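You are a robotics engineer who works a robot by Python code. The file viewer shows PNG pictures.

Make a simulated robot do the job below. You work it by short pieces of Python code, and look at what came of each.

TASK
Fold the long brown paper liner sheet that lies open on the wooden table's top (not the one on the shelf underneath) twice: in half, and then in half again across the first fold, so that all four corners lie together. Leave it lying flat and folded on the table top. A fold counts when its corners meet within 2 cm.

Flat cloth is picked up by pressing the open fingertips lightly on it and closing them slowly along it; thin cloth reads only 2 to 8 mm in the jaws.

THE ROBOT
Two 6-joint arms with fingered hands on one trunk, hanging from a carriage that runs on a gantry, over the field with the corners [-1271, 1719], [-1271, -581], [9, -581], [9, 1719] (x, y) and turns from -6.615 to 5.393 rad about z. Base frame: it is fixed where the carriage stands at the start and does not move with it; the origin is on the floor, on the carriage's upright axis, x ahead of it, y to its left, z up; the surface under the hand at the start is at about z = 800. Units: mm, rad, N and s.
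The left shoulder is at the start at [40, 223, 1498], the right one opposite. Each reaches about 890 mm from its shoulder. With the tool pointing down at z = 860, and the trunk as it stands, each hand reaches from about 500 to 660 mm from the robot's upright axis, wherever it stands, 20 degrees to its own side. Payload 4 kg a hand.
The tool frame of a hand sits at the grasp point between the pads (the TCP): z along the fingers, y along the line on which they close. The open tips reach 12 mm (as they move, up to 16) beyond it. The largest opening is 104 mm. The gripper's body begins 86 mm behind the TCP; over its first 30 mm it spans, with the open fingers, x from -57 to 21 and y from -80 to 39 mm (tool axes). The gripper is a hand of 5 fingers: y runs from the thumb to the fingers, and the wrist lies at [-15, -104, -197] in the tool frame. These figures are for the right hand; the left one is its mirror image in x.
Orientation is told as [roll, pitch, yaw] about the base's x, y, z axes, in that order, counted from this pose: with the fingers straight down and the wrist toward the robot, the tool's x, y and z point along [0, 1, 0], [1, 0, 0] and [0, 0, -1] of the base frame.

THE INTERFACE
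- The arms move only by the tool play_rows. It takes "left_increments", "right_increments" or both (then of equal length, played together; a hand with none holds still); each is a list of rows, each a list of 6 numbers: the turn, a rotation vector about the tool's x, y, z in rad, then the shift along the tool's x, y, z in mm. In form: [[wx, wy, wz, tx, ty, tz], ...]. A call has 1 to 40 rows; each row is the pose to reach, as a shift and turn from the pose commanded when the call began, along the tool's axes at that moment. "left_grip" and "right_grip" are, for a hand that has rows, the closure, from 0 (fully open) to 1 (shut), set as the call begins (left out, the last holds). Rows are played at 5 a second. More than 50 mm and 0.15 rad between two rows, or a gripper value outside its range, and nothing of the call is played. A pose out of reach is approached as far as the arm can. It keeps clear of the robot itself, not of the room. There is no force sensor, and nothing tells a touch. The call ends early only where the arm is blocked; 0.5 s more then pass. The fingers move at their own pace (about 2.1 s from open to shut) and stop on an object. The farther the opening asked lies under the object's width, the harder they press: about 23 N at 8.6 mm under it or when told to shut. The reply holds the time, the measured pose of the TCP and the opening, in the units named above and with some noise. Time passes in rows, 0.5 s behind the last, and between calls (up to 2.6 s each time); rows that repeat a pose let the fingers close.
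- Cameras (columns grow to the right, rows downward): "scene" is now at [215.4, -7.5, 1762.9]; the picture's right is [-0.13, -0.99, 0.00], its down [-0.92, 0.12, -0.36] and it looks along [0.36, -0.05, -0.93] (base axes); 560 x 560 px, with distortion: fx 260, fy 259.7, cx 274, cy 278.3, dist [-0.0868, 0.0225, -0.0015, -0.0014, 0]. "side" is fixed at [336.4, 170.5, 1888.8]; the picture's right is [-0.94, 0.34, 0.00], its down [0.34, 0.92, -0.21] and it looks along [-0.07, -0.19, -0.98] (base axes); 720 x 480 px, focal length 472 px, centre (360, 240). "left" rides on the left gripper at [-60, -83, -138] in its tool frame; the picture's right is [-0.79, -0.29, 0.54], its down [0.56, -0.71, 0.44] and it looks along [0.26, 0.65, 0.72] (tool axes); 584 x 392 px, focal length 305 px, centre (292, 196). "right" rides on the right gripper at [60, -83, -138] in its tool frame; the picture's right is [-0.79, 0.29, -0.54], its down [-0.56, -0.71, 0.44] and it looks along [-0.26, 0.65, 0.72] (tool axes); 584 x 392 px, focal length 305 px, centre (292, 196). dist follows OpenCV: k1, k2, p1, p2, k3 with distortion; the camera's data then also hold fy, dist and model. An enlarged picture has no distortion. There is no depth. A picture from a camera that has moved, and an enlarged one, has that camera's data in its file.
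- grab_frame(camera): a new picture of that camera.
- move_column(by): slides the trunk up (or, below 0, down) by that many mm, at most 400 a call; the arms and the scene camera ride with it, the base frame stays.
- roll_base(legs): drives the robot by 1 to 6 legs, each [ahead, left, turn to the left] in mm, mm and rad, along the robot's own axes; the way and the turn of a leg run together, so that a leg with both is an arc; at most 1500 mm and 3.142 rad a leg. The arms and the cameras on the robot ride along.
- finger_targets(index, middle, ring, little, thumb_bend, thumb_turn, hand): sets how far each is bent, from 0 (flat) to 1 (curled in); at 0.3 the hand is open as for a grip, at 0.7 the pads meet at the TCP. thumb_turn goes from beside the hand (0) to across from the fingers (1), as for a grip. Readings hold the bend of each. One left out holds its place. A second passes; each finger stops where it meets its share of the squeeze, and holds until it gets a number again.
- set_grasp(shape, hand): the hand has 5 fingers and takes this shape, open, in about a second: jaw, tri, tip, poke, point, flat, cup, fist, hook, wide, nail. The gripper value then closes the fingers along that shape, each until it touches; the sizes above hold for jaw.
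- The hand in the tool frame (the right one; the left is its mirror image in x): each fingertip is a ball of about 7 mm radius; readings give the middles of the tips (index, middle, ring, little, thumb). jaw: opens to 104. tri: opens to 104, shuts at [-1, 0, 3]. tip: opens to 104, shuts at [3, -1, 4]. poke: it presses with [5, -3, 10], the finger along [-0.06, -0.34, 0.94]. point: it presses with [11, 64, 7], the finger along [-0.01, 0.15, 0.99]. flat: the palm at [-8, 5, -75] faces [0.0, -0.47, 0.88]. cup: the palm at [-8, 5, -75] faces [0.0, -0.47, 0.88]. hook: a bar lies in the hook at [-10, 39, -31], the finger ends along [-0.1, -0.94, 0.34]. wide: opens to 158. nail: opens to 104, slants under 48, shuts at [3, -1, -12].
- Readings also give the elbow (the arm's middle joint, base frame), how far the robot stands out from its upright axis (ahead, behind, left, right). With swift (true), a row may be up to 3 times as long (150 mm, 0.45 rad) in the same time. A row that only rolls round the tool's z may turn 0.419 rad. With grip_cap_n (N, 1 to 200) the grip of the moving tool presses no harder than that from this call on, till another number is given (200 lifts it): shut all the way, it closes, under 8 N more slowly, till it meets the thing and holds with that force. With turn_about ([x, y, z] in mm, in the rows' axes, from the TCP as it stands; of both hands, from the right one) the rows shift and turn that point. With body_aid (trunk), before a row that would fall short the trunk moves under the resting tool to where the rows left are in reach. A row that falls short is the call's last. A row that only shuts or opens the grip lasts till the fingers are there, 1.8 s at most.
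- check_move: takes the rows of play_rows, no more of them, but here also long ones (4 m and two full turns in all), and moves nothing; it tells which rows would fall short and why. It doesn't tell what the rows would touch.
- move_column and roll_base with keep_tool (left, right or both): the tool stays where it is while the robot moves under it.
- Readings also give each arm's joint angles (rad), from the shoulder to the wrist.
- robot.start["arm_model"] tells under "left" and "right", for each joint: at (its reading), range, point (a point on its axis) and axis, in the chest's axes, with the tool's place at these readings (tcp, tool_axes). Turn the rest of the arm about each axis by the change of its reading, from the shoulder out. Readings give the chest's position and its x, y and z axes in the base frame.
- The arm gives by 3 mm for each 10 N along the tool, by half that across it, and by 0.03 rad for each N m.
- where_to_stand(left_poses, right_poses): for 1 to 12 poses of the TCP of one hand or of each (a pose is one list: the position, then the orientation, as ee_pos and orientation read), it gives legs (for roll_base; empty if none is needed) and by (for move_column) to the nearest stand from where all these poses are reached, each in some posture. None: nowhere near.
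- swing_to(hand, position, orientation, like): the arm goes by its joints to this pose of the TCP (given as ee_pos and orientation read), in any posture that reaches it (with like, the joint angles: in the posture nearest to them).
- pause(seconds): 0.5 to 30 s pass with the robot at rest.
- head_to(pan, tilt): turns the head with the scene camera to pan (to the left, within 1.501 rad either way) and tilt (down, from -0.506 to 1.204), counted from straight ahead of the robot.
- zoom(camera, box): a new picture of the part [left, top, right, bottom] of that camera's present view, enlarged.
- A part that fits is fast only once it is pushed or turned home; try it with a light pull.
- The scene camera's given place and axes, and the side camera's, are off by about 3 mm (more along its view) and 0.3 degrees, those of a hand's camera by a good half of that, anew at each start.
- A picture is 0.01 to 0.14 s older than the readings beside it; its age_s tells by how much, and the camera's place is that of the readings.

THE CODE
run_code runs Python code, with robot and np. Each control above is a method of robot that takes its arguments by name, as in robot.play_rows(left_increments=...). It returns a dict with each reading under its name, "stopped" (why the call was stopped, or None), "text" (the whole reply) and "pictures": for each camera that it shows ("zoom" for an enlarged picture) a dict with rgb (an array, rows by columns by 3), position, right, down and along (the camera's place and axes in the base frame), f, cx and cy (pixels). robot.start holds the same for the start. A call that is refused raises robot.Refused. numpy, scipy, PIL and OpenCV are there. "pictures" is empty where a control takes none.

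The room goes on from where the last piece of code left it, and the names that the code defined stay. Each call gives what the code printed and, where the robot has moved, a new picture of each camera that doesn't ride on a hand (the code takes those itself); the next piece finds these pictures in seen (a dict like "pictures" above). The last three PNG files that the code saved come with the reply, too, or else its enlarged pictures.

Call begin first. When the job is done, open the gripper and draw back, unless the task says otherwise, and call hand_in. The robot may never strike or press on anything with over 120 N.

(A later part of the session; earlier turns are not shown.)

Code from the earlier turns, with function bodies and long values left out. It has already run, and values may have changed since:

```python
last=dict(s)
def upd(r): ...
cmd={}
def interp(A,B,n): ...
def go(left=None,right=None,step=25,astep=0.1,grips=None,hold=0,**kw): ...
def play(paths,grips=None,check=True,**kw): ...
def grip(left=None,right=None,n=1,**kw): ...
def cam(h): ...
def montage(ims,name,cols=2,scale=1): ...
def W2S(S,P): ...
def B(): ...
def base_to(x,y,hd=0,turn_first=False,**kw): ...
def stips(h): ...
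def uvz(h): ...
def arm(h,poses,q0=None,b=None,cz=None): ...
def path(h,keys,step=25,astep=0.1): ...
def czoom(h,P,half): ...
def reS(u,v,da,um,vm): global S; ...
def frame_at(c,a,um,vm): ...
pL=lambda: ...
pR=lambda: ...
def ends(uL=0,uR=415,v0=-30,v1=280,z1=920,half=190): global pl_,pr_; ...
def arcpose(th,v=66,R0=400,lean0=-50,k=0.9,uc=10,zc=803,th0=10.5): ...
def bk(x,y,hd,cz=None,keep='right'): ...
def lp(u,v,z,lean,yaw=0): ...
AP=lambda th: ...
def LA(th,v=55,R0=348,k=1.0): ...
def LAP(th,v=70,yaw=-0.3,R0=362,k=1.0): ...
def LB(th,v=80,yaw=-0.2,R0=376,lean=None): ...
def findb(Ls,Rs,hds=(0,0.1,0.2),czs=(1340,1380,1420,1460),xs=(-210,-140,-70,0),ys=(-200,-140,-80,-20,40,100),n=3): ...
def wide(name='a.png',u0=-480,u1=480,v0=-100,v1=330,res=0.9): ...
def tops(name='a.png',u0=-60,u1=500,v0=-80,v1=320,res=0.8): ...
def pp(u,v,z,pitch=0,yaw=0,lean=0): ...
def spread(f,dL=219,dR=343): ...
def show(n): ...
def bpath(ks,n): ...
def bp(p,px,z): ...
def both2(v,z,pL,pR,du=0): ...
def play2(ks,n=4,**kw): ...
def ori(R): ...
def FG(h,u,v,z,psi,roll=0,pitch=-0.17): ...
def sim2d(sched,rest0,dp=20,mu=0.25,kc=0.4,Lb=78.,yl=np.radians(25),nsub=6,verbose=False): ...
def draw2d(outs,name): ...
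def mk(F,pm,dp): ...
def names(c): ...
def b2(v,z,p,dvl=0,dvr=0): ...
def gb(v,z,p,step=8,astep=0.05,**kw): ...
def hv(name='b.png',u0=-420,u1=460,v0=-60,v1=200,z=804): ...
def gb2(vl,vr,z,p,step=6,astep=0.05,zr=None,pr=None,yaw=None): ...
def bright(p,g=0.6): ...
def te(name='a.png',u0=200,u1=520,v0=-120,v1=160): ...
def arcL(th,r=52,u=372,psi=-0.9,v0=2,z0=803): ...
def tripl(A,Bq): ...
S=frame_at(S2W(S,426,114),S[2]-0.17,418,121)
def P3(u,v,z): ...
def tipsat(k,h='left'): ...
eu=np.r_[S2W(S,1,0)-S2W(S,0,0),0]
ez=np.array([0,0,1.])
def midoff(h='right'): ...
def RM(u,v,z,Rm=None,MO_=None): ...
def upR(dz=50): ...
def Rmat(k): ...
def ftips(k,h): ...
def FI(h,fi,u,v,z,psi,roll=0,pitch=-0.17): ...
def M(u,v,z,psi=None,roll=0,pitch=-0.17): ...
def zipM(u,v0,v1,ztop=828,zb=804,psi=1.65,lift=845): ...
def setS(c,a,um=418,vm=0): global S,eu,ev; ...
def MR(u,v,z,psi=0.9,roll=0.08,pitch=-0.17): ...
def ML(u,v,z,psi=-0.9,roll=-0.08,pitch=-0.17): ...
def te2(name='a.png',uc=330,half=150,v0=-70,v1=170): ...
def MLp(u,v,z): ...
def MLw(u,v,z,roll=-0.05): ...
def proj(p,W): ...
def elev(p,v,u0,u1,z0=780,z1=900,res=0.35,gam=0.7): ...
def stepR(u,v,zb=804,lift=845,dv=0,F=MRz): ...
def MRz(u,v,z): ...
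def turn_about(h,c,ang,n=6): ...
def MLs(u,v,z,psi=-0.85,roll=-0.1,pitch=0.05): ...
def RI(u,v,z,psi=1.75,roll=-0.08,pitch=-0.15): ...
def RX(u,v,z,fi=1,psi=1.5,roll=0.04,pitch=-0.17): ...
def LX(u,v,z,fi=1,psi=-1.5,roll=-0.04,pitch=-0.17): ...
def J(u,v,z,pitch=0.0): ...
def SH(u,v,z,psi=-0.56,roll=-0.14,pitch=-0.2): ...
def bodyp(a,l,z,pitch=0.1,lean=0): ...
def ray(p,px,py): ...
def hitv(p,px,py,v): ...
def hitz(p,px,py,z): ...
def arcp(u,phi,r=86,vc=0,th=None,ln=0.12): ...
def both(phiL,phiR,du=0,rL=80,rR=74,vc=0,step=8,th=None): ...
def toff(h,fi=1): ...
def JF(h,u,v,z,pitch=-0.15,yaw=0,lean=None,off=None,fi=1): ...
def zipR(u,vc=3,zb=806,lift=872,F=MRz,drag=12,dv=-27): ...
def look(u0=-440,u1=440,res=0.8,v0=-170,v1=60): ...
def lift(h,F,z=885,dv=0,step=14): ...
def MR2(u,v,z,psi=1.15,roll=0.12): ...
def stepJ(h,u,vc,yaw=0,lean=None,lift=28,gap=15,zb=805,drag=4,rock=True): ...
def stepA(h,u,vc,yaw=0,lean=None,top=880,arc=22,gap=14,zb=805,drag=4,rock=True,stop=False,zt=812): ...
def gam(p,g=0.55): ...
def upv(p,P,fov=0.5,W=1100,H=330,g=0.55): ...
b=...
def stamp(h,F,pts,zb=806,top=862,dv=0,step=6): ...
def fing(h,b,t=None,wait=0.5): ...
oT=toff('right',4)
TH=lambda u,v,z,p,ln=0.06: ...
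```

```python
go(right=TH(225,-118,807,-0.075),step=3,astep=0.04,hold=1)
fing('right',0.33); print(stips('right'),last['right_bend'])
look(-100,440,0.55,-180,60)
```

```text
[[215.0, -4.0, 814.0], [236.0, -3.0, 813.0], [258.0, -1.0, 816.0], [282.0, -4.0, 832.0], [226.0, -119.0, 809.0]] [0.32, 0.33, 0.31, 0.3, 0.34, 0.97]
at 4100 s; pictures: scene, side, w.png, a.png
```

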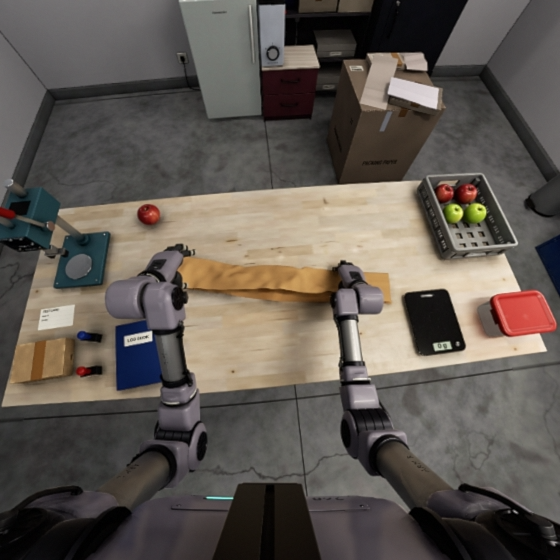

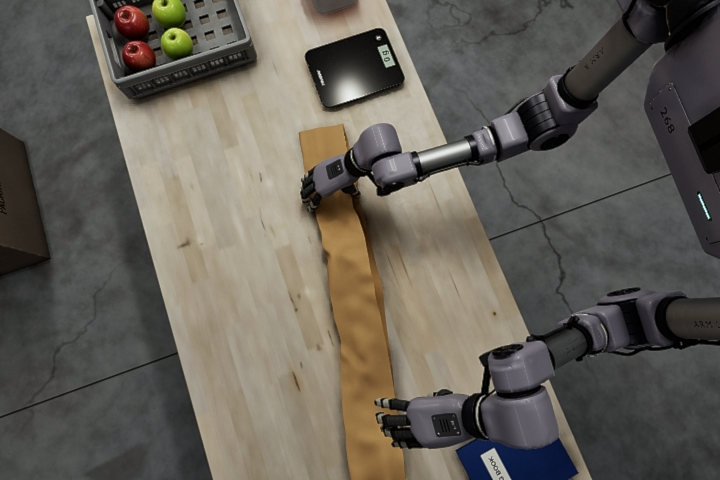

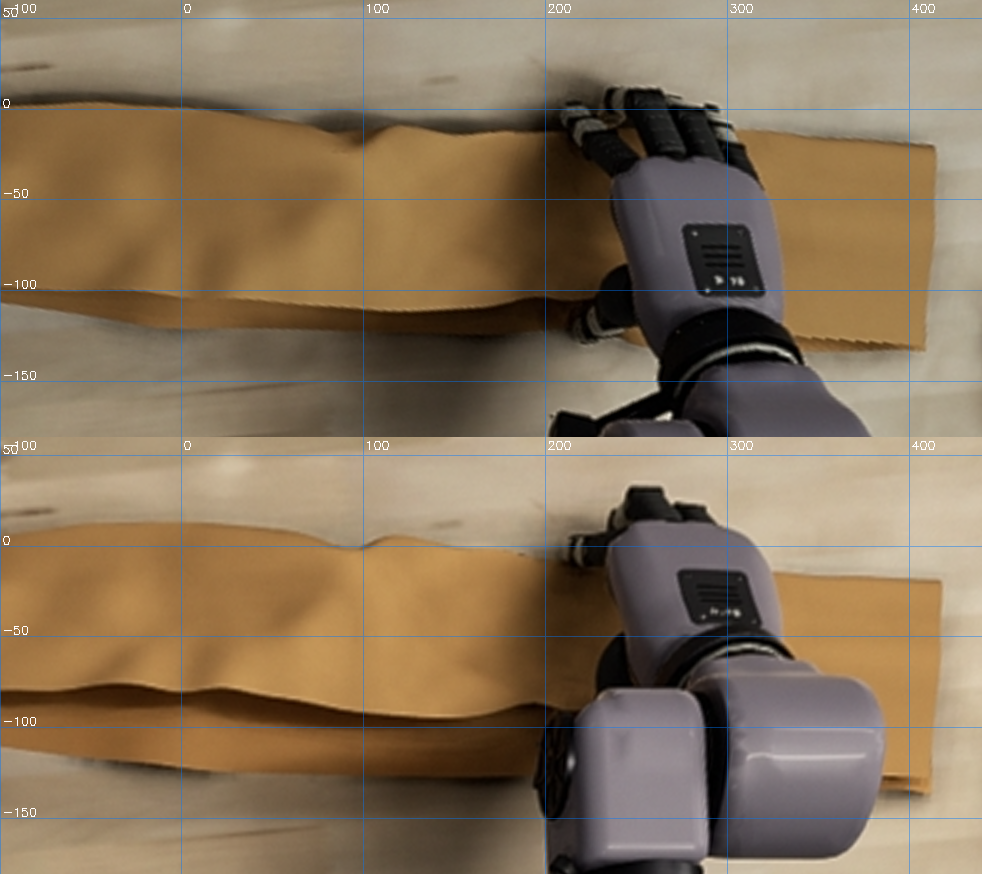

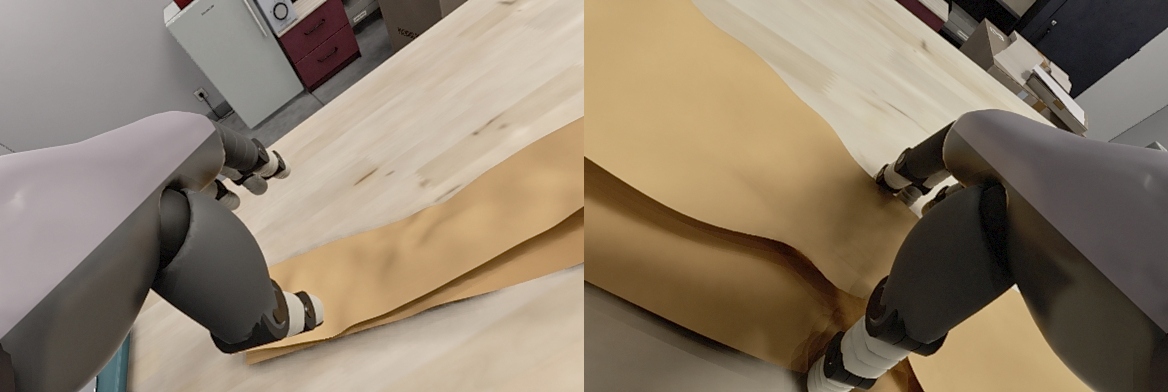

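```python
def pitch_for(h,tu,tv,tz,zf,yaw=0,ln=None):
    ln=(0.06 if h=='right' else -0.06) if ln is None else ln
    oT=toff(h,4); of=np.mean([toff(h,i) for i in (0,1,2)],0)*0.5+toff(h,1)*0.5
    ps=np.linspace(-0.5,0.3,161); zs=[(lambda k:(k[0]+k[1]@of)[2])(JF(h,tu,tv,tz,p,yaw,ln,off=oT)) for p in ps]
    p=ps[int(np.argmin(np.abs(np.array(zs)-zf)))]
    return JF(h,tu,tv,tz,p,yaw,ln,off=oT)
go(right=TH(225,-118,808,-0.12),step=3,astep=0.05)
fing('right',0.24)
go(right=pitch_for('right',225,-118,807,832),step=3,astep=0.05,hold=1); print(stips('right'))
wide('w0.png',-100,440,-180,60,res=0.55)
for b,z in ((0.285,826),(0.325,821),(0.365,816),(0.405,811)):
    fing('right',b,wait=0)
    go(right=pitch_for('right',225,-118,807,z),step=3,astep=0.03,hold=1); print(stips('right'))
look(-100,440,0.55,-180,60)
```

```text
[[215.0, 8.0, 835.0], [237.0, 8.0, 830.0], [260.0, 9.0, 834.0], [283.0, -3.0, 849.0], [225.0, -119.0, 807.0]]
[[217.0, 5.0, 829.0], [237.0, 4.0, 826.0], [260.0, 4.0, 828.0], [284.0, -7.0, 844.0], [226.0, -118.0, 808.0]]
[[216.0, -3.0, 823.0], [238.0, -3.0, 822.0], [259.0, -2.0, 824.0], [284.0, -6.0, 842.0], [225.0, -119.0, 809.0]]
[[217.0, 1.0, 818.0], [239.0, -3.0, 815.0], [260.0, -3.0, 819.0], [284.0, -7.0, 833.0], [230.0, -116.0, 807.0]]
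[[216.0, -8.0, 811.0], [235.0, -8.0, 810.0], [255.0, -8.0, 813.0], [280.0, -8.0, 826.0], [225.0, -118.0, 808.0]]
at 4114 s; pictures: scene, side, w0.png, w.png, a.png
```

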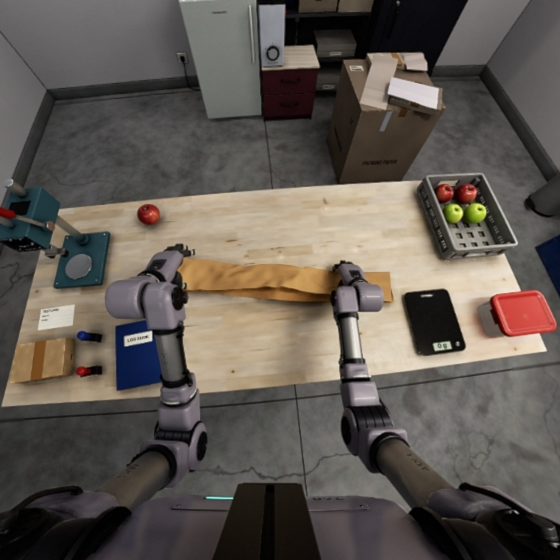

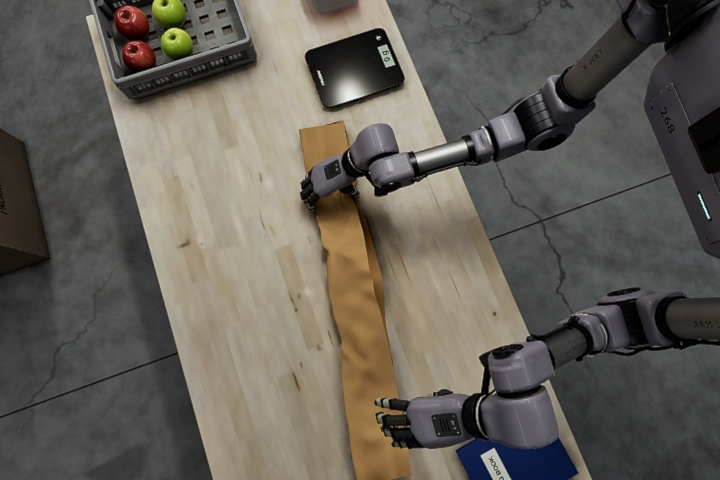

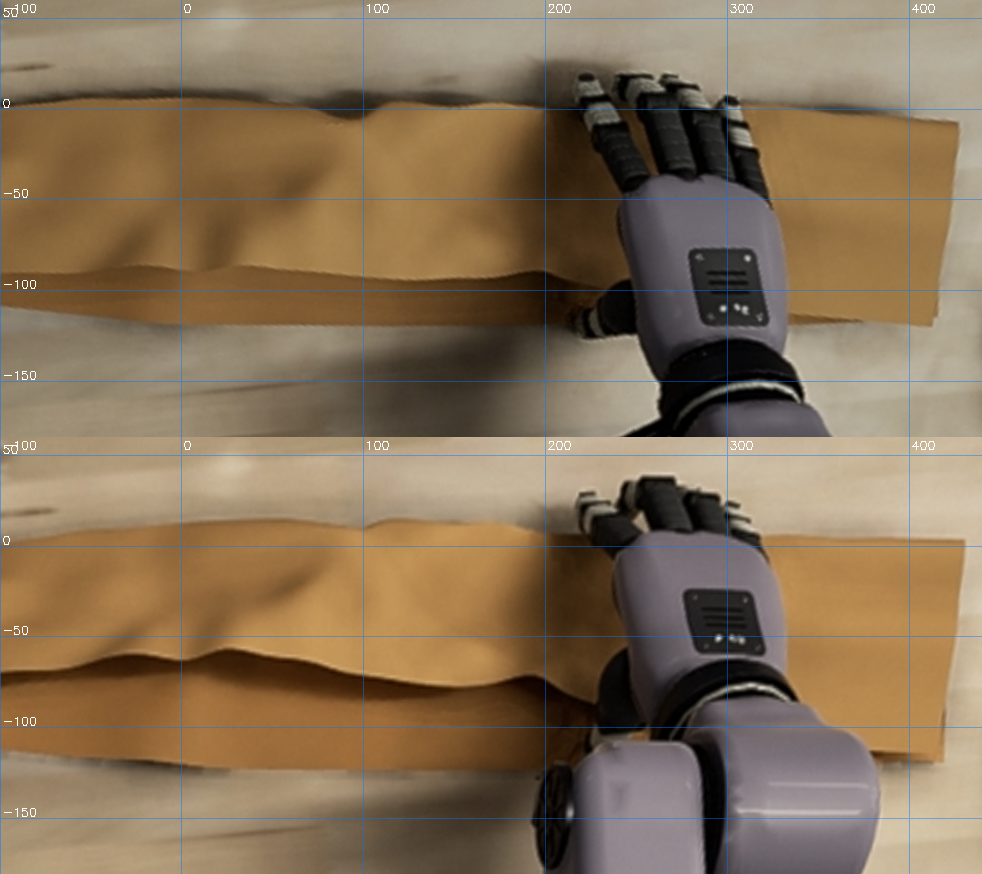

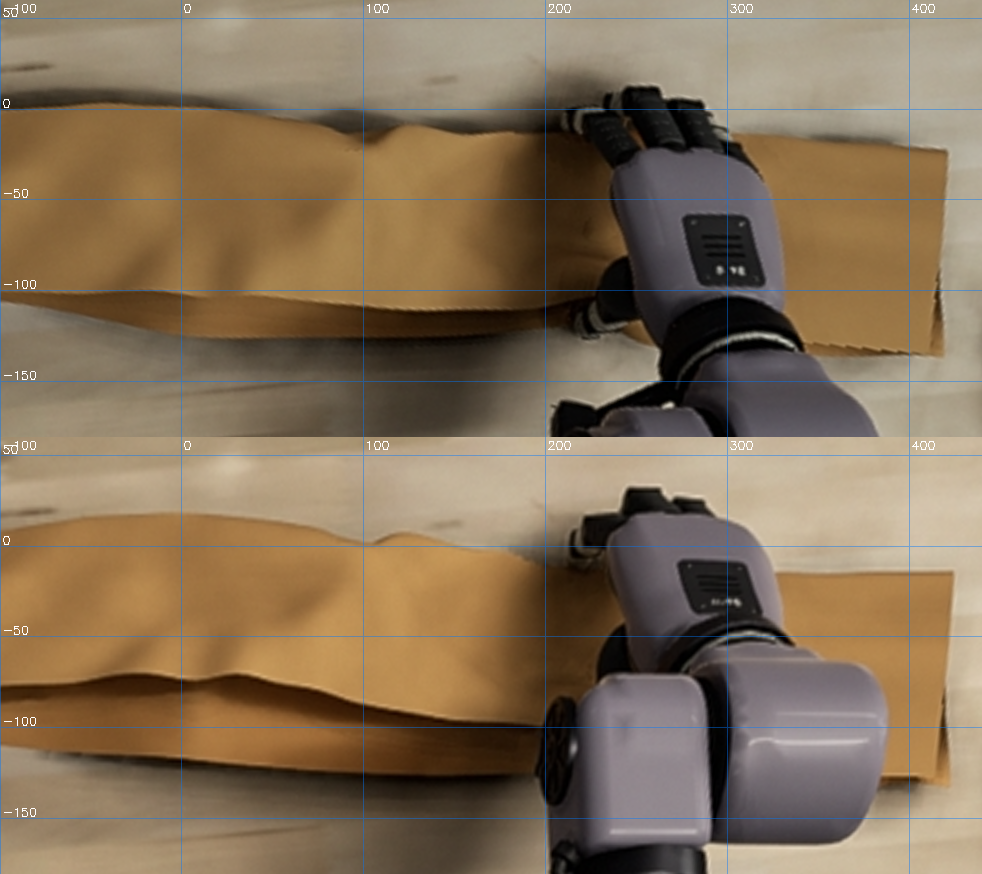

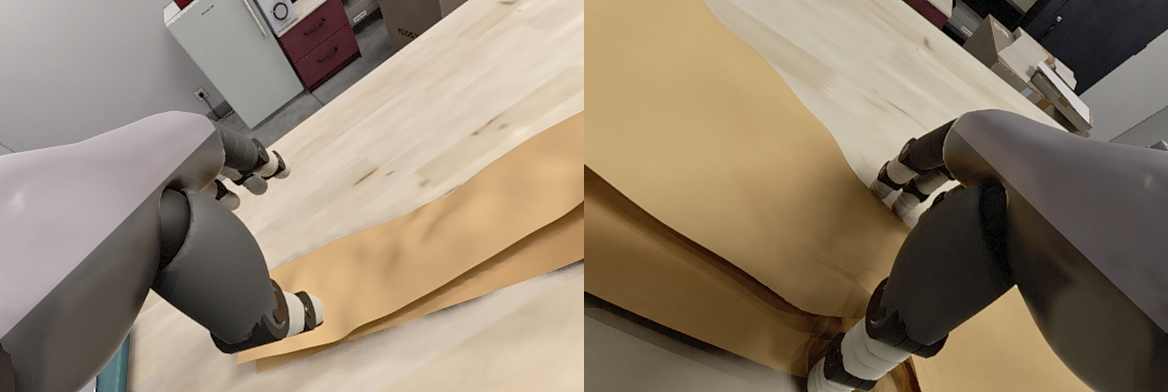

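```python
go(right=TH(225,-118,809,-0.12),step=3,astep=0.05)
fing('right',0.2,wait=0)
go(right=(cmd['right'][0]+ez*70,None),step=14)
upd(robot.finger_targets(hand='right',index=0.04,middle=0.2,ring=0.17,little=0.15,thumb_bend=0.3)); upd(robot.pause(seconds=0.5))
A=np.array(last['right_fingertips']); print(A)
upd(robot.finger_targets(hand='right',index=0.11)); upd(robot.pause(seconds=0.5)); print(last['right_fingertips'][0])
upd(robot.finger_targets(hand='right',index=0.18)); upd(robot.pause(seconds=0.5)); Bq=np.array(last['right_fingertips']); print(Bq[0])
upd(robot.finger_targets(hand='right',index=0.25)); upd(robot.pause(seconds=0.5)); print(last['right_fingertips'][0])
oM=toff('right',1)
def offs(k,T): 
    W=k[0]+np.array(T)@k[1].T; return np.array([np.r_[W2S(S,w),w[2]] for w in W]).round(0)
for ln in (0.0,0.1,0.2): 
    k=JF('right',300,-9,808,0.45,0,ln,off=oM); print(ln,offs(k,A)[:1].tolist(),offs(k,Bq).tolist())
print(arm('right',[JF('right',u,-9,808,0.45,0,0.1,off=oM) for u in (310,200,120)]).round(2))
findb([],[JF('right',u,-9,808,0.45,0,0.1,off=oM) for u in (310,70)],hds=(-0.095,),czs=(1400,),xs=(-250,-200,-150,-100),ys=(110,160,210),n=2)
wide('w.png',-100,440,-180,60,res=0.55)
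```

```text
[[ 13.4  87.2 -13. ]
 [ -9.2  76.2   0.2]
 [-34.1  76.9  -7.6]
 [-57.2  66.1 -26. ]
 [  1.1 -60.5   1.8]]
[13.4, 83.6, -12.0]
[13.5 74.  -4.9]
[12.2, 65.7, -0.4]
0.0 [[277.0, 7.0, 815.0]] [[277.0, -9.0, 814.0], [300.0, -9.0, 808.0], [325.0, -5.0, 815.0], [348.0, -7.0, 836.0], [290.0, -133.0, 866.0]]
0.1 [[279.0, 8.0, 817.0]] [[278.0, -8.0, 816.0], [300.0, -9.0, 808.0], [326.0, -6.0, 812.0], [350.0, -9.0, 832.0], [290.0, -132.0, 867.0]]
0.2 [[280.0, 8.0, 819.0]] [[279.0, -7.0, 818.0], [300.0, -9.0, 808.0], [326.0, -7.0, 810.0], [352.0, -11.0, 827.0], [290.0, -132.0, 868.0]]
[[ 0.    0.38  0.51  0.38  0.11  0.    1.2   0.19 -1.39  0.01]
 [ 0.    0.41  0.28  0.37 -0.12  0.    1.22 -0.04 -1.39  0.09]
 [ 0.    0.39  0.12  0.38 -0.28  0.    1.15 -0.2  -1.34  0.16]]
(-0.06, -0.095, 1400, -250, 210, [], [0.0, 0.19, 0.23, -0.18, 0.77, 1114.79, -1.23])
(-0.07, -0.095, 1400, -200, 210, [], [0.0, 0.32, 0.21, -0.19, 1.11, 1085.15, -1.35])
at 4124 s; pictures: scene, side, w.png
```

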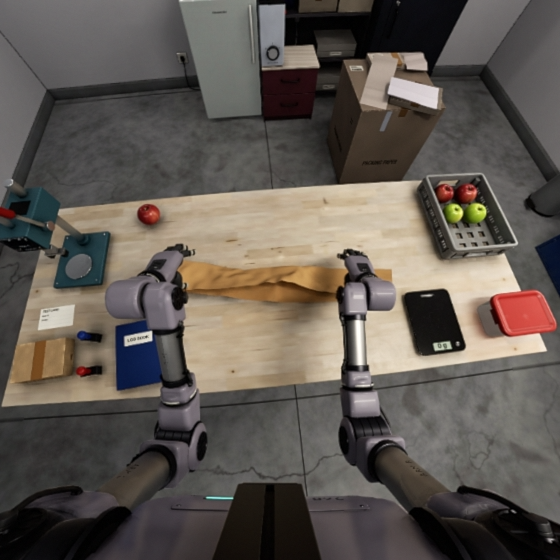

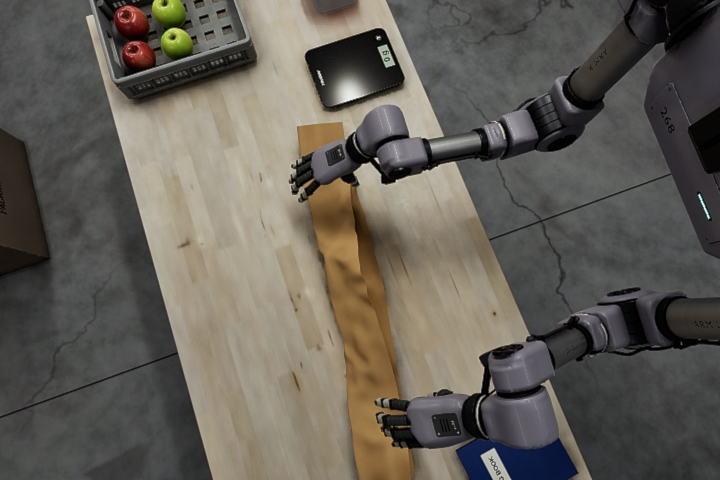

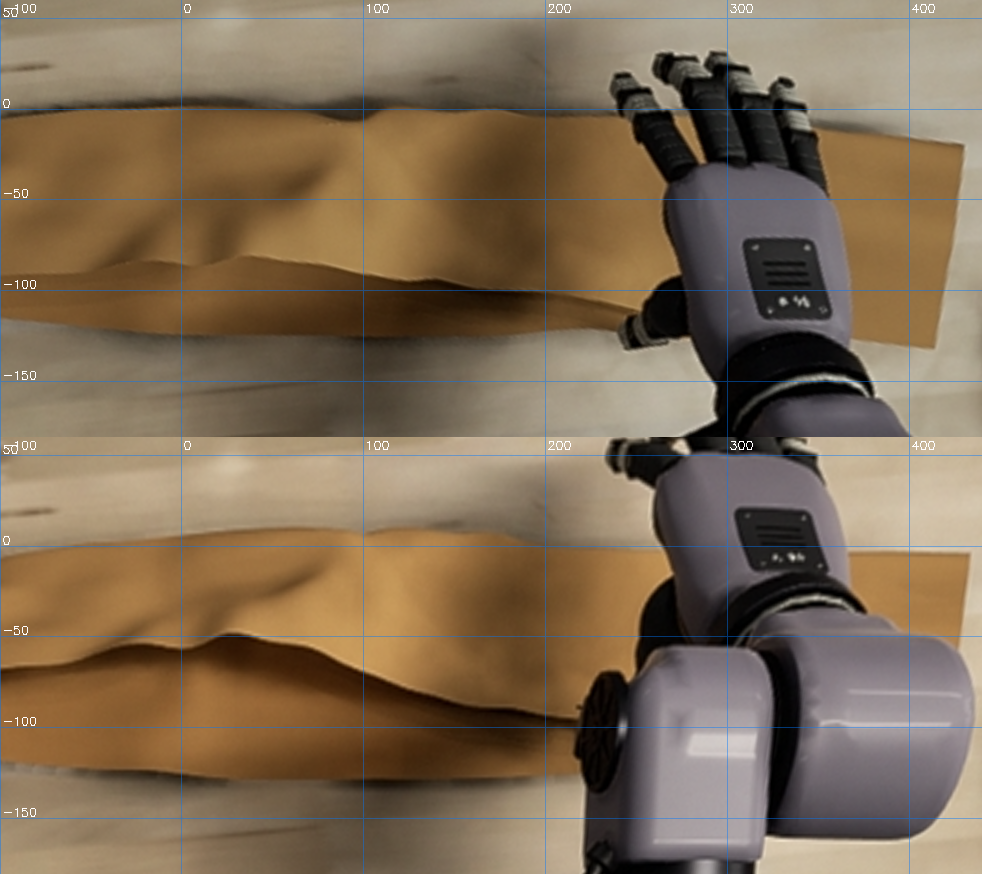

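```python
go(right=pp(230,-80,930,-0.2,0,0.08),step=20)
upd(robot.finger_targets(hand='right',index=0.0,middle=0.25,ring=0.24,little=0.2,thumb_bend=0.0,thumb_turn=0.0)); upd(robot.pause(seconds=1.5))
A=np.array(last['right_fingertips']); print(A)
cur=[]
for b in (0.08,0.16,0.24,0.3):
    upd(robot.finger_targets(hand='right',index=b)); upd(robot.pause(seconds=0.5)); cur.append(last['right_fingertips'][0])
print(cur)
oM=toff('right',1)
for ln in (0.0,0.1): 
    k=JF('right',200,-9,808,-0.35,0,ln,off=oM); print(ln,offs(k,A).tolist(),offs(k,cur).tolist())
findb([],[JF('right',u,-9,808,-0.35,0,0.06,off=oM) for u in (215,50)],hds=(-0.095,),czs=(1400,),xs=(-250,-200,-150),ys=(210,250,290),n=2)
```

```text
[[ 13.9  95.9 -23.7]
 [ -9.6  68.    1.4]
 [-32.1  68.5  -1.9]
 [-55.5  62.4 -24.1]
 [ 98.3 -59.4 -63.8]]
[[13.8, 87.6, -15.7], [13.5, 77.6, -7.5], [11.3, 62.6, 0.8], [11.6, 59.3, 3.5]]
0.0 [[176.0, 9.0, 841.0], [200.0, -9.0, 808.0], [222.0, -10.0, 811.0], [246.0, -23.0, 830.0], [92.0, -151.0, 826.0]] [[177.0, 4.0, 831.0], [177.0, -3.0, 820.0], [179.0, -14.0, 807.0], [179.0, -16.0, 803.0]]
0.1 [[179.0, 8.0, 843.0], [200.0, -9.0, 808.0], [223.0, -9.0, 809.0], [248.0, -21.0, 826.0], [99.0, -155.0, 835.0]] [[178.0, 3.0, 833.0], [178.0, -4.0, 822.0], [179.0, -15.0, 809.0], [179.0, -17.0, 805.0]]
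(0.01, -0.095, 1400, -200, 290, [], [0.0, 0.16, 0.31, -0.09, 1.28, 1055.46, -0.29])
(0.01, -0.095, 1400, -150, 290, [], [0.0, 0.16, 0.32, -0.08, 1.41, 1056.27, -0.29])
at 4134 s; pictures: scene, side
```

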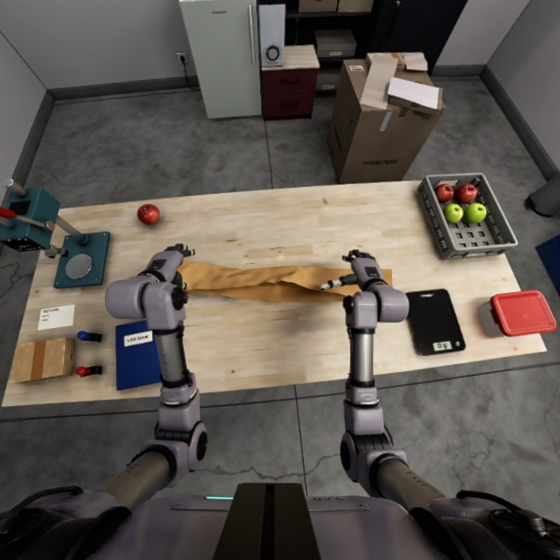

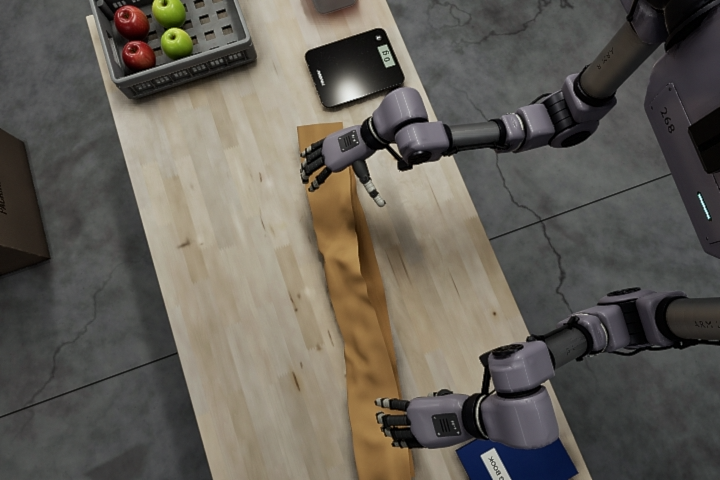

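```python
upd(robot.finger_targets(hand='right',index=0.0))
go(right=bodyp(500,-230,960,-0.3,0.06),step=25)
base_to(-200,275,-0.095); print(B(),uvz('left'),uvz('right'))
PM=lambda u,v,z,yaw=0: JF('right',u,v,z,-0.35,yaw,0.07,off=oM)
def piano(u,vc,top=850,yaw=0,zb=807,end=0.255):
    c=stips('right')[1]; ks=[]
    if c[2]<top-3:
        upd(robot.finger_targets(hand='right',index=0.0))
        ks=[(cmd['right'][0]+ez*(top-c[2]),cmd['right'][1])]
    play({'right':path('right',ks+[PM(u,vc-8,top,yaw)],step=15)})
    play({'right':path('right',[PM(u,vc-8,822,yaw)],step=10)+interp(PM(u,vc-8,822,yaw),PM(u,vc-8,zb,yaw),4)})
    upd(robot.finger_targets(hand='right',index=end)); upd(robot.pause(seconds=0.7))
    return stips('right')[:3]
go(right=PM(205,-11,900),step=20)
print(piano(205,-3)); wide('w0.png',-100,440,-180,60,res=0.55)
print(piano(183,-2))
look(-100,440,0.55,-180,60)
```

```text
[-200.2, 275.6, -0.104] [-392.  -105.8 1019.3] [ 66.7 -84.9 959. ]
[[184.0, -13.0, 810.0], [206.0, -10.0, 808.0], [229.0, -10.0, 810.0]]
[[162.0, -13.0, 810.0], [184.0, -10.0, 809.0], [206.0, -10.0, 811.0]]
at 4153 s; pictures: scene, side, w0.png, w.png, a.png
```

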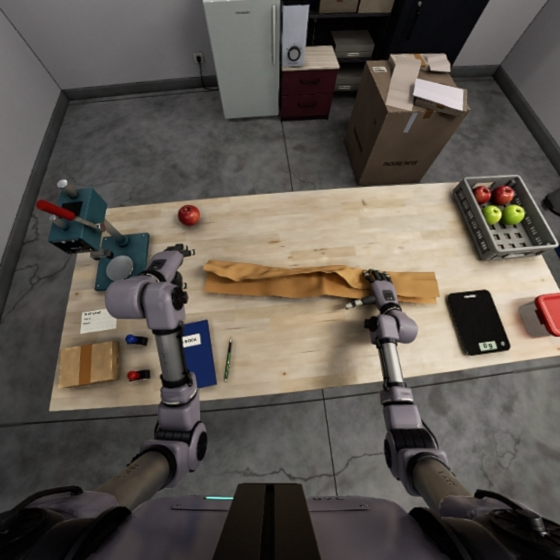

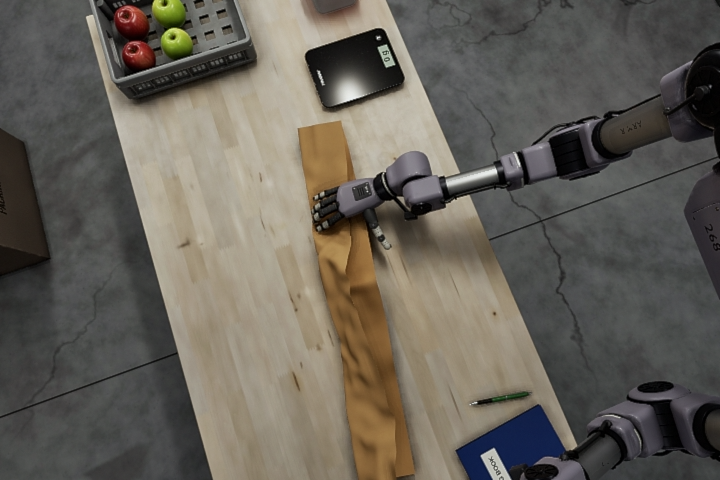

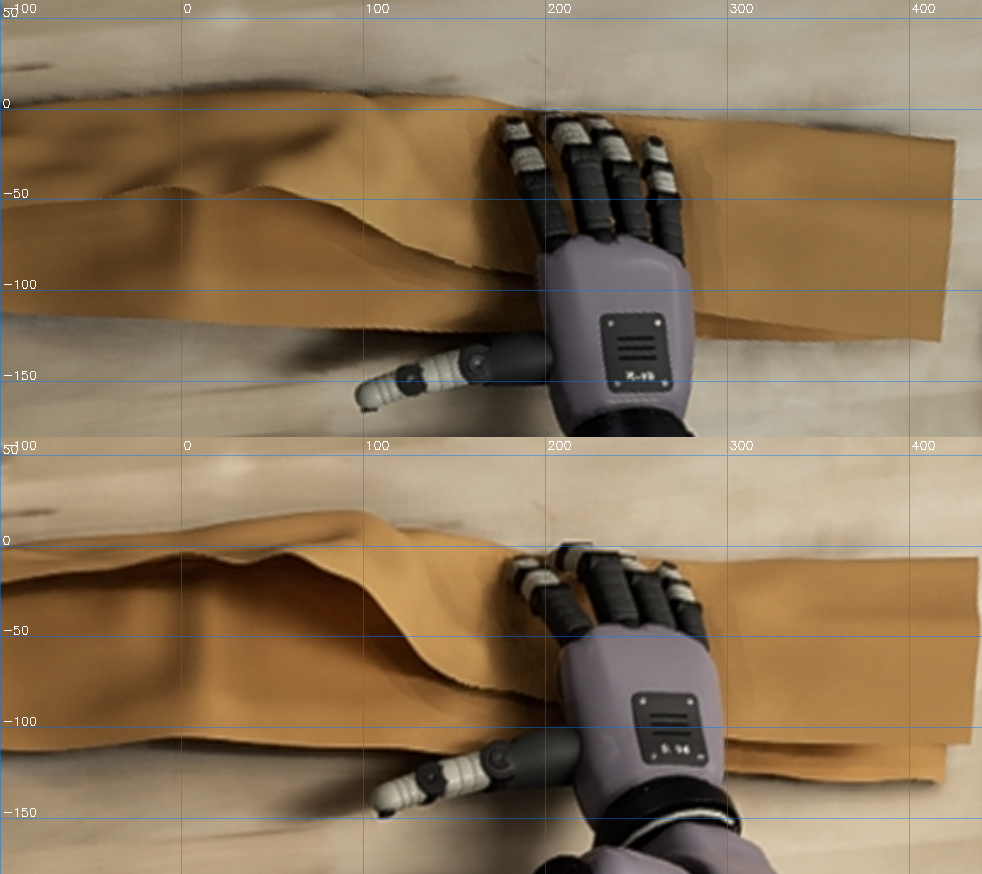

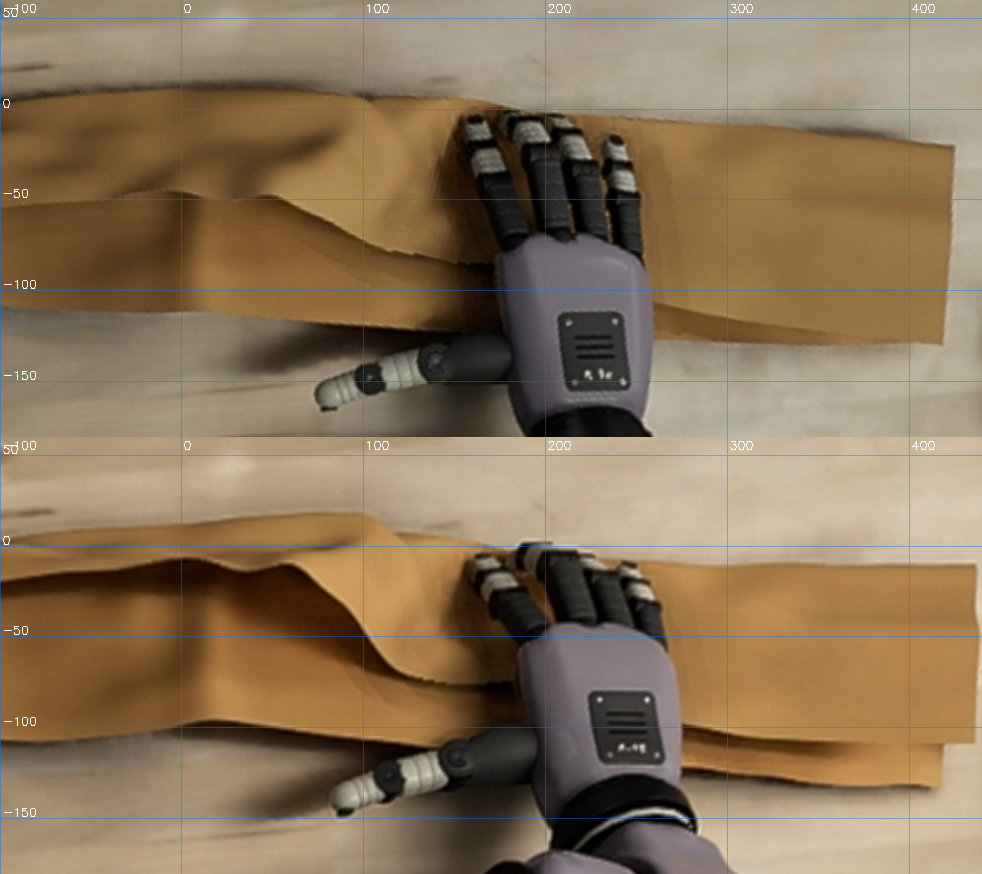

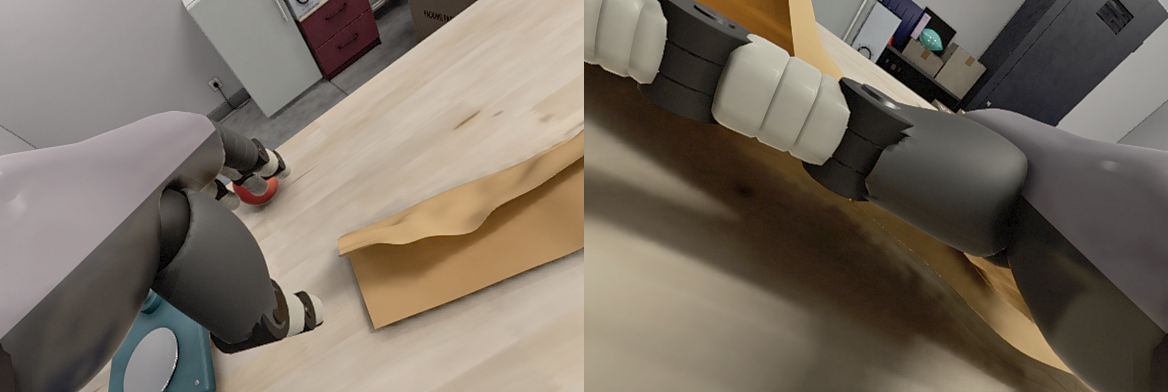

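```python
upd(robot.finger_targets(hand='right',index=0.0))
go(right=(cmd['right'][0]+ez*30,None),step=8)
go(right=(cmd['right'][0]+ez*100+eu*60,None),step=20)
upd(robot.set_grasp(shape='jaw',hand='right')); grip(right=0.0,n=3,grip_cap_n=200)
go(left=bodyp(480,230,1020,-0.1,-0.1),right=bodyp(480,-260,1020,-0.1,0.1),step=25,astep=0.12)
base_to(-400,-110,-0.095); print(B(),uvz('left'),uvz('right'))
wide('w.png',-460,440,-180,90,res=0.8)
ims=[]
for k,P in ((pp(30,-205,850,-0.5,-0.05,-0.05),P3(150,-30,815)),(pp(-40,-150,870,-0.5,-0.55,-0.05),P3(150,-30,815))):
    print(arm('left',[k]).round(2))
    go(left=k,step=20,hold=1)
    p=czoom('left',P,150); ims.append(upv(p,P,0.38,H=400,g=0.55))
montage(ims,'a.png',cols=1)
```

```text
[-395.3, -113.6, -0.093] [  11.  -265.3 1021.5] [ 501.3 -266.3 1020.7]
[[ 0.    0.2   0.3  -0.05 -0.1   0.    1.5   0.17 -0.31 -0.24]]
[[ 0.    0.23  0.71  0.24  0.31  0.    1.26  1.3  -0.76 -1.12]]
at 4170 s; pictures: scene, side, w.png, a.png
```

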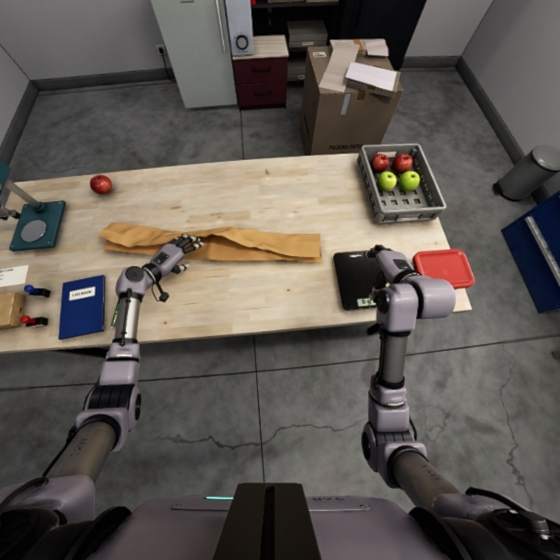

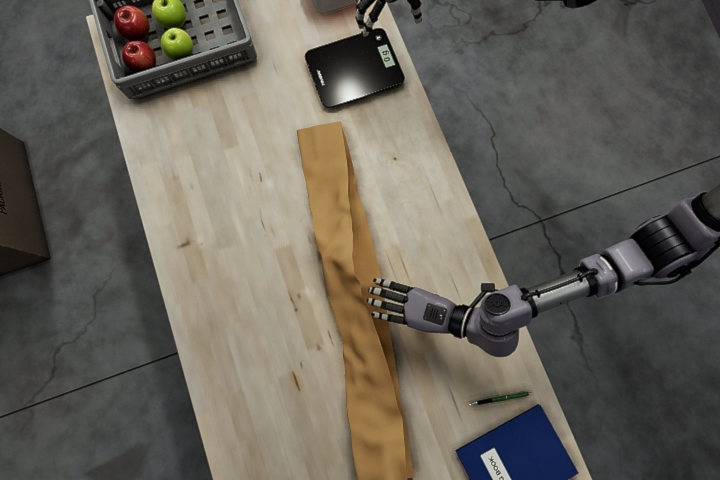

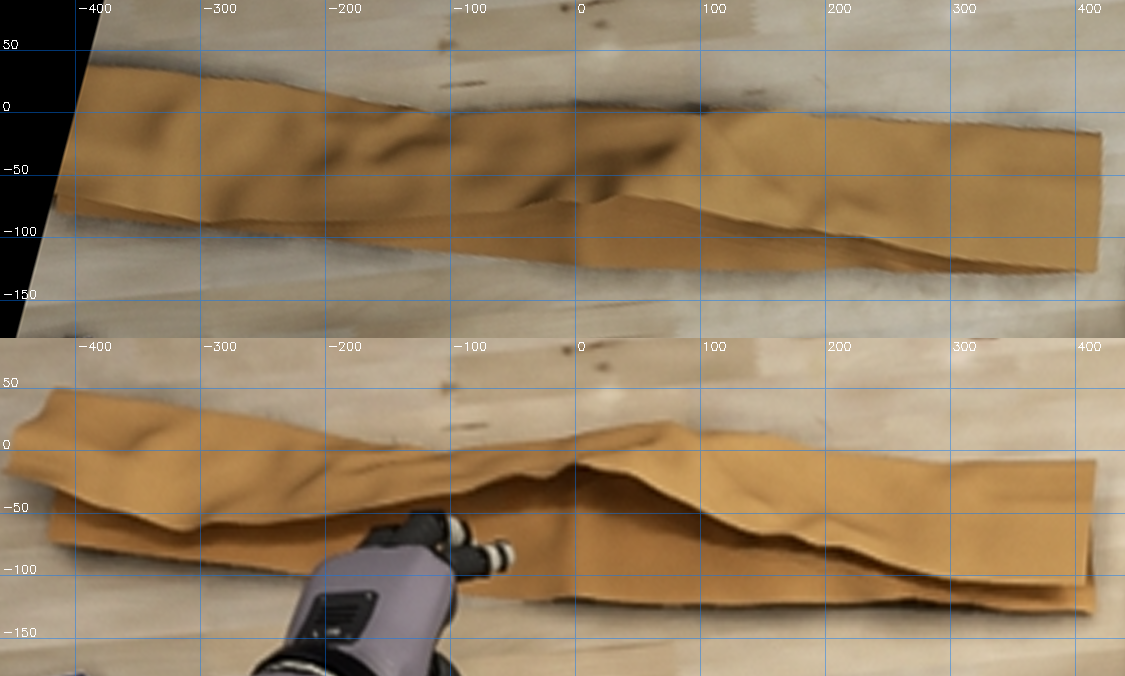

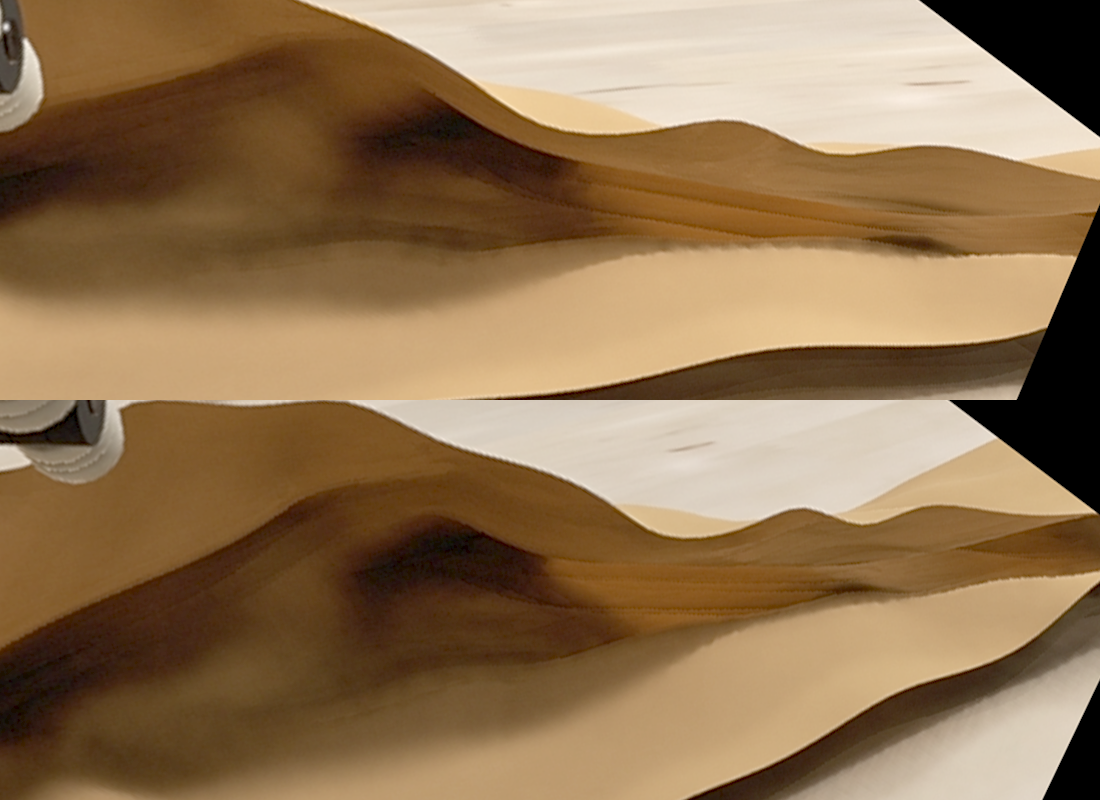

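```python
go(left=pp(-60,-230,980,-0.15,-0.3,-0.1),step=25)
upd(robot.set_grasp(shape='flat',hand='left')); grip(left=0.4,n=3,grip_cap_n=200)
upd(robot.set_grasp(shape='tri',hand='right')); grip(right=0.45,n=6,grip_cap_n=200); print(last['right_fingertips'])
SH2=lambda u,v,z,psi=-0.8: FI('left',1,u,v,z,psi,-0.14,-0.2)
print(ftips(SH2(0,0,807),'left').round(0).tolist())
def RP(u,phi,r=100,vc=0,ln=0.75,th=None):
    if th is None: th=float(np.clip((np.pi/2-phi)*0.8,0,0.5))
    return pp(u,vc-r*np.cos(phi),803+r*np.sin(phi),-th,0,ln)
for u in (120,):
    findb([SH2(u+10,-12,803),SH2(u-40,-90,818)],[RP(u,0.7,85),RP(u,1.4,105)],hds=(-0.3,-0.1,0.1,0.3),czs=(1320,1400),xs=(-330,-270,-210,-150),ys=(-200,-150,-100,-50,0,50,100),n=6)
```

```text
[[8.2, 36.8, 3.0], [-10.2, 36.0, 4.8], [-25.7, -7.4, -55.1], [-41.9, -9.4, -60.6], [0.3, -37.3, 2.4]]
[[9.0, -25.0, 812.0], [0.0, 0.0, 807.0], [-24.0, 10.0, 806.0], [-60.0, 11.0, 810.0], [-6.0, -71.0, 830.0]]
(-0.09, 0.1, 1400, -270, -50, [0.0, 0.11, 0.19, -0.21, 0.59, 1071.1, -0.83], [0.0, 0.14, 0.2, -0.2, 1.38, 1061.06, -0.37])
(-0.11, 0.1, 1320, -330, -50, [0.0, 0.16, 0.17, -0.23, 0.69, 1007.1, -0.96], [0.0, 0.22, 0.2, -0.2, 1.38, 991.3, -0.46])
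(-0.12, -0.1, 1400, -270, 50, [0.0, 0.21, 0.16, -0.24, 0.82, 1066.01, -0.74], [0.0, 0.18, 0.25, -0.15, 1.25, 1065.89, -0.57])
(-0.13, -0.1, 1320, -330, 50, [0.0, 0.26, 0.16, -0.25, 0.92, 996.03, -0.9], [0.0, 0.23, 0.23, -0.17, 1.21, 999.59, -0.62])
(-0.16, 0.1, 1400, -270, 0, [0.0, 0.05, 0.12, -0.28, 0.42, 1077.47, -0.71], [0.0, 0.14, 0.32, -0.08, 1.42, 1056.8, -0.4])
(-0.17, -0.1, 1400, -210, 50, [0.0, 0.33, 0.11, -0.29, 1.14, 1064.98, -0.83], [0.0, 0.2, 0.23, -0.17, 1.47, 1056.31, -0.59])
at 4182 s; pictures: scene, side
```

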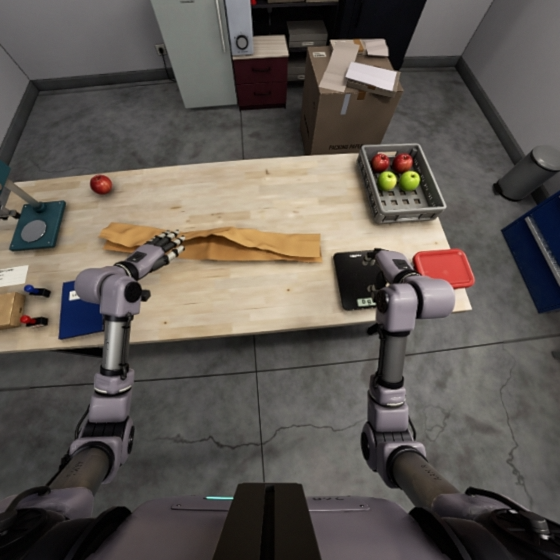

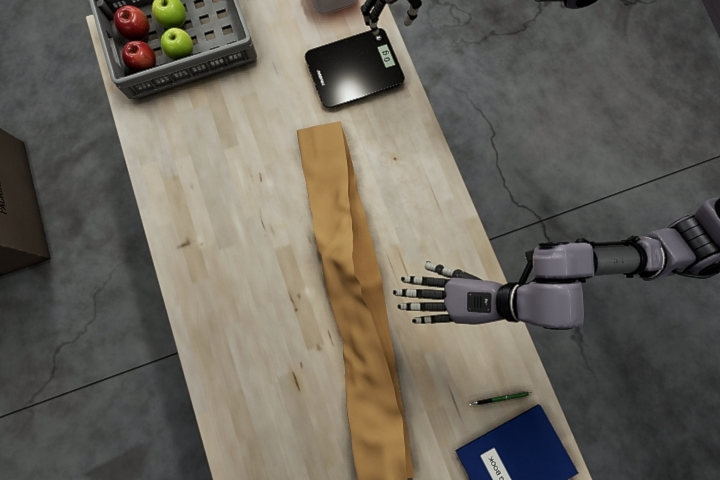

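```python
SH2=lambda u,v,z,psi=-0.95: FI('left',1,u,v,z,psi,-0.12,-0.2)
print(ftips(SH2(0,0,807),'left').round(0).tolist())
def RP(u,phi,r=100,vc=0,ln=0.7,th=None,yaw=0.25):
    if th is None: th=float(np.clip((np.pi/2-phi)*0.8,0,0.5))
    return pp(u,vc-r*np.cos(phi),803+r*np.sin(phi),-th,yaw,ln)
for u in (125,):
    findb([SH2(u+5,-14,803),SH2(u-50,-85,818)],[RP(u,0.7,85),RP(u,1.3,105)],hds=(-0.3,-0.1,0.1,0.3),czs=(1320,1400),xs=(-330,-270,-210,-150),ys=(-150,-100,-75,-50,-25,0,25,50,75,100),n=6)
```

```text
[[5.0, -26.0, 812.0], [-0.0, -0.0, 807.0], [-22.0, 14.0, 807.0], [-57.0, 20.0, 811.0], [-17.0, -70.0, 829.0]]
(-0.03, -0.3, 1400, -270, 100, [0.0, 0.23, 0.27, -0.13, 0.91, 1059.49, -0.79], [0.0, 0.12, 0.25, -0.15, 0.72, 1118.29, -0.92])
(-0.03, -0.1, 1320, -330, 25, [0.0, 0.2, 0.25, -0.15, 0.81, 999.8, -1.0], [0.0, 0.25, 0.26, -0.14, 1.14, 1013.24, -0.82])
(-0.03, -0.1, 1400, -270, 25, [0.0, 0.16, 0.25, -0.15, 0.72, 1066.31, -0.86], [0.0, 0.21, 0.27, -0.13, 1.13, 1076.27, -0.77])
(-0.06, -0.3, 1320, -330, 100, [0.0, 0.28, 0.29, -0.11, 1.01, 987.58, -0.95], [0.0, 0.13, 0.22, -0.18, 0.67, 1059.36, -0.92])
(-0.06, -0.1, 1400, -270, 0, [0.0, 0.18, 0.29, -0.11, 0.77, 1064.59, -0.9], [0.0, 0.21, 0.22, -0.18, 1.13, 1077.08, -0.75])
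(-0.07, -0.3, 1320, -270, 100, [0.0, 0.39, 0.23, -0.17, 1.3, 978.38, -1.03], [0.0, 0.28, 0.21, -0.19, 1.18, 1011.23, -1.01])
at 4182 s; pictures: none, as the robot has not moved
```

```python
go(left=bodyp(480,230,1000,-0.1,-0.1),right=bodyp(480,-240,1020,-0.1,0.1),step=25,astep=0.12)
base_to(-265,25,-0.1); print(B(),uvz('left'),uvz('right'))
play({'left':path('left',[SH2(-20,-150,900),SH2(5,-135,830)],step=22,astep=0.1)})
play({'left':path('left',[SH2(40,-100,822),SH2(75,-62,818)],step=9)})
play({'left':path('left',[SH2(75,-62,806)],step=4)})
print(stips('left'))
kp=pp(122,-60,848,-0.5,0.25,0.7); back=lambda k,d:(k[0]-k[1][:,2]*d,k[1])
print(arm('right',[back(kp,90),kp]).round(2))
play({'right':path('right',[back(kp,100)],step=22,astep=0.1)})
play({'right':path('right',[back(kp,45)],step=12)})
print(stips('right'))
look(-100,440,0.55,-180,60)
```

```text
[-268.5, 25.8, -0.099] [-135.  -146.9  999.4] [ 334.  -147.6 1020.1]
[[79.0, -89.0, 807.0], [75.0, -62.0, 806.0], [53.0, -47.0, 807.0], [17.0, -42.0, 809.0], [58.0, -134.0, 829.0]]
[[ 0.    0.27  0.46  0.15  0.06  0.    1.44  1.27 -0.86 -0.7 ]
 [ 0.    0.19  0.35  0.3  -0.05  0.    1.05  1.39 -0.76 -1.01]]
[[137.0, -44.0, 899.0], [149.0, -33.0, 888.0], [211.0, -75.0, 899.0], [226.0, -69.0, 892.0], [159.0, -101.0, 860.0]]
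at 4202 s; pictures: scene, side, w.png, a.png
```

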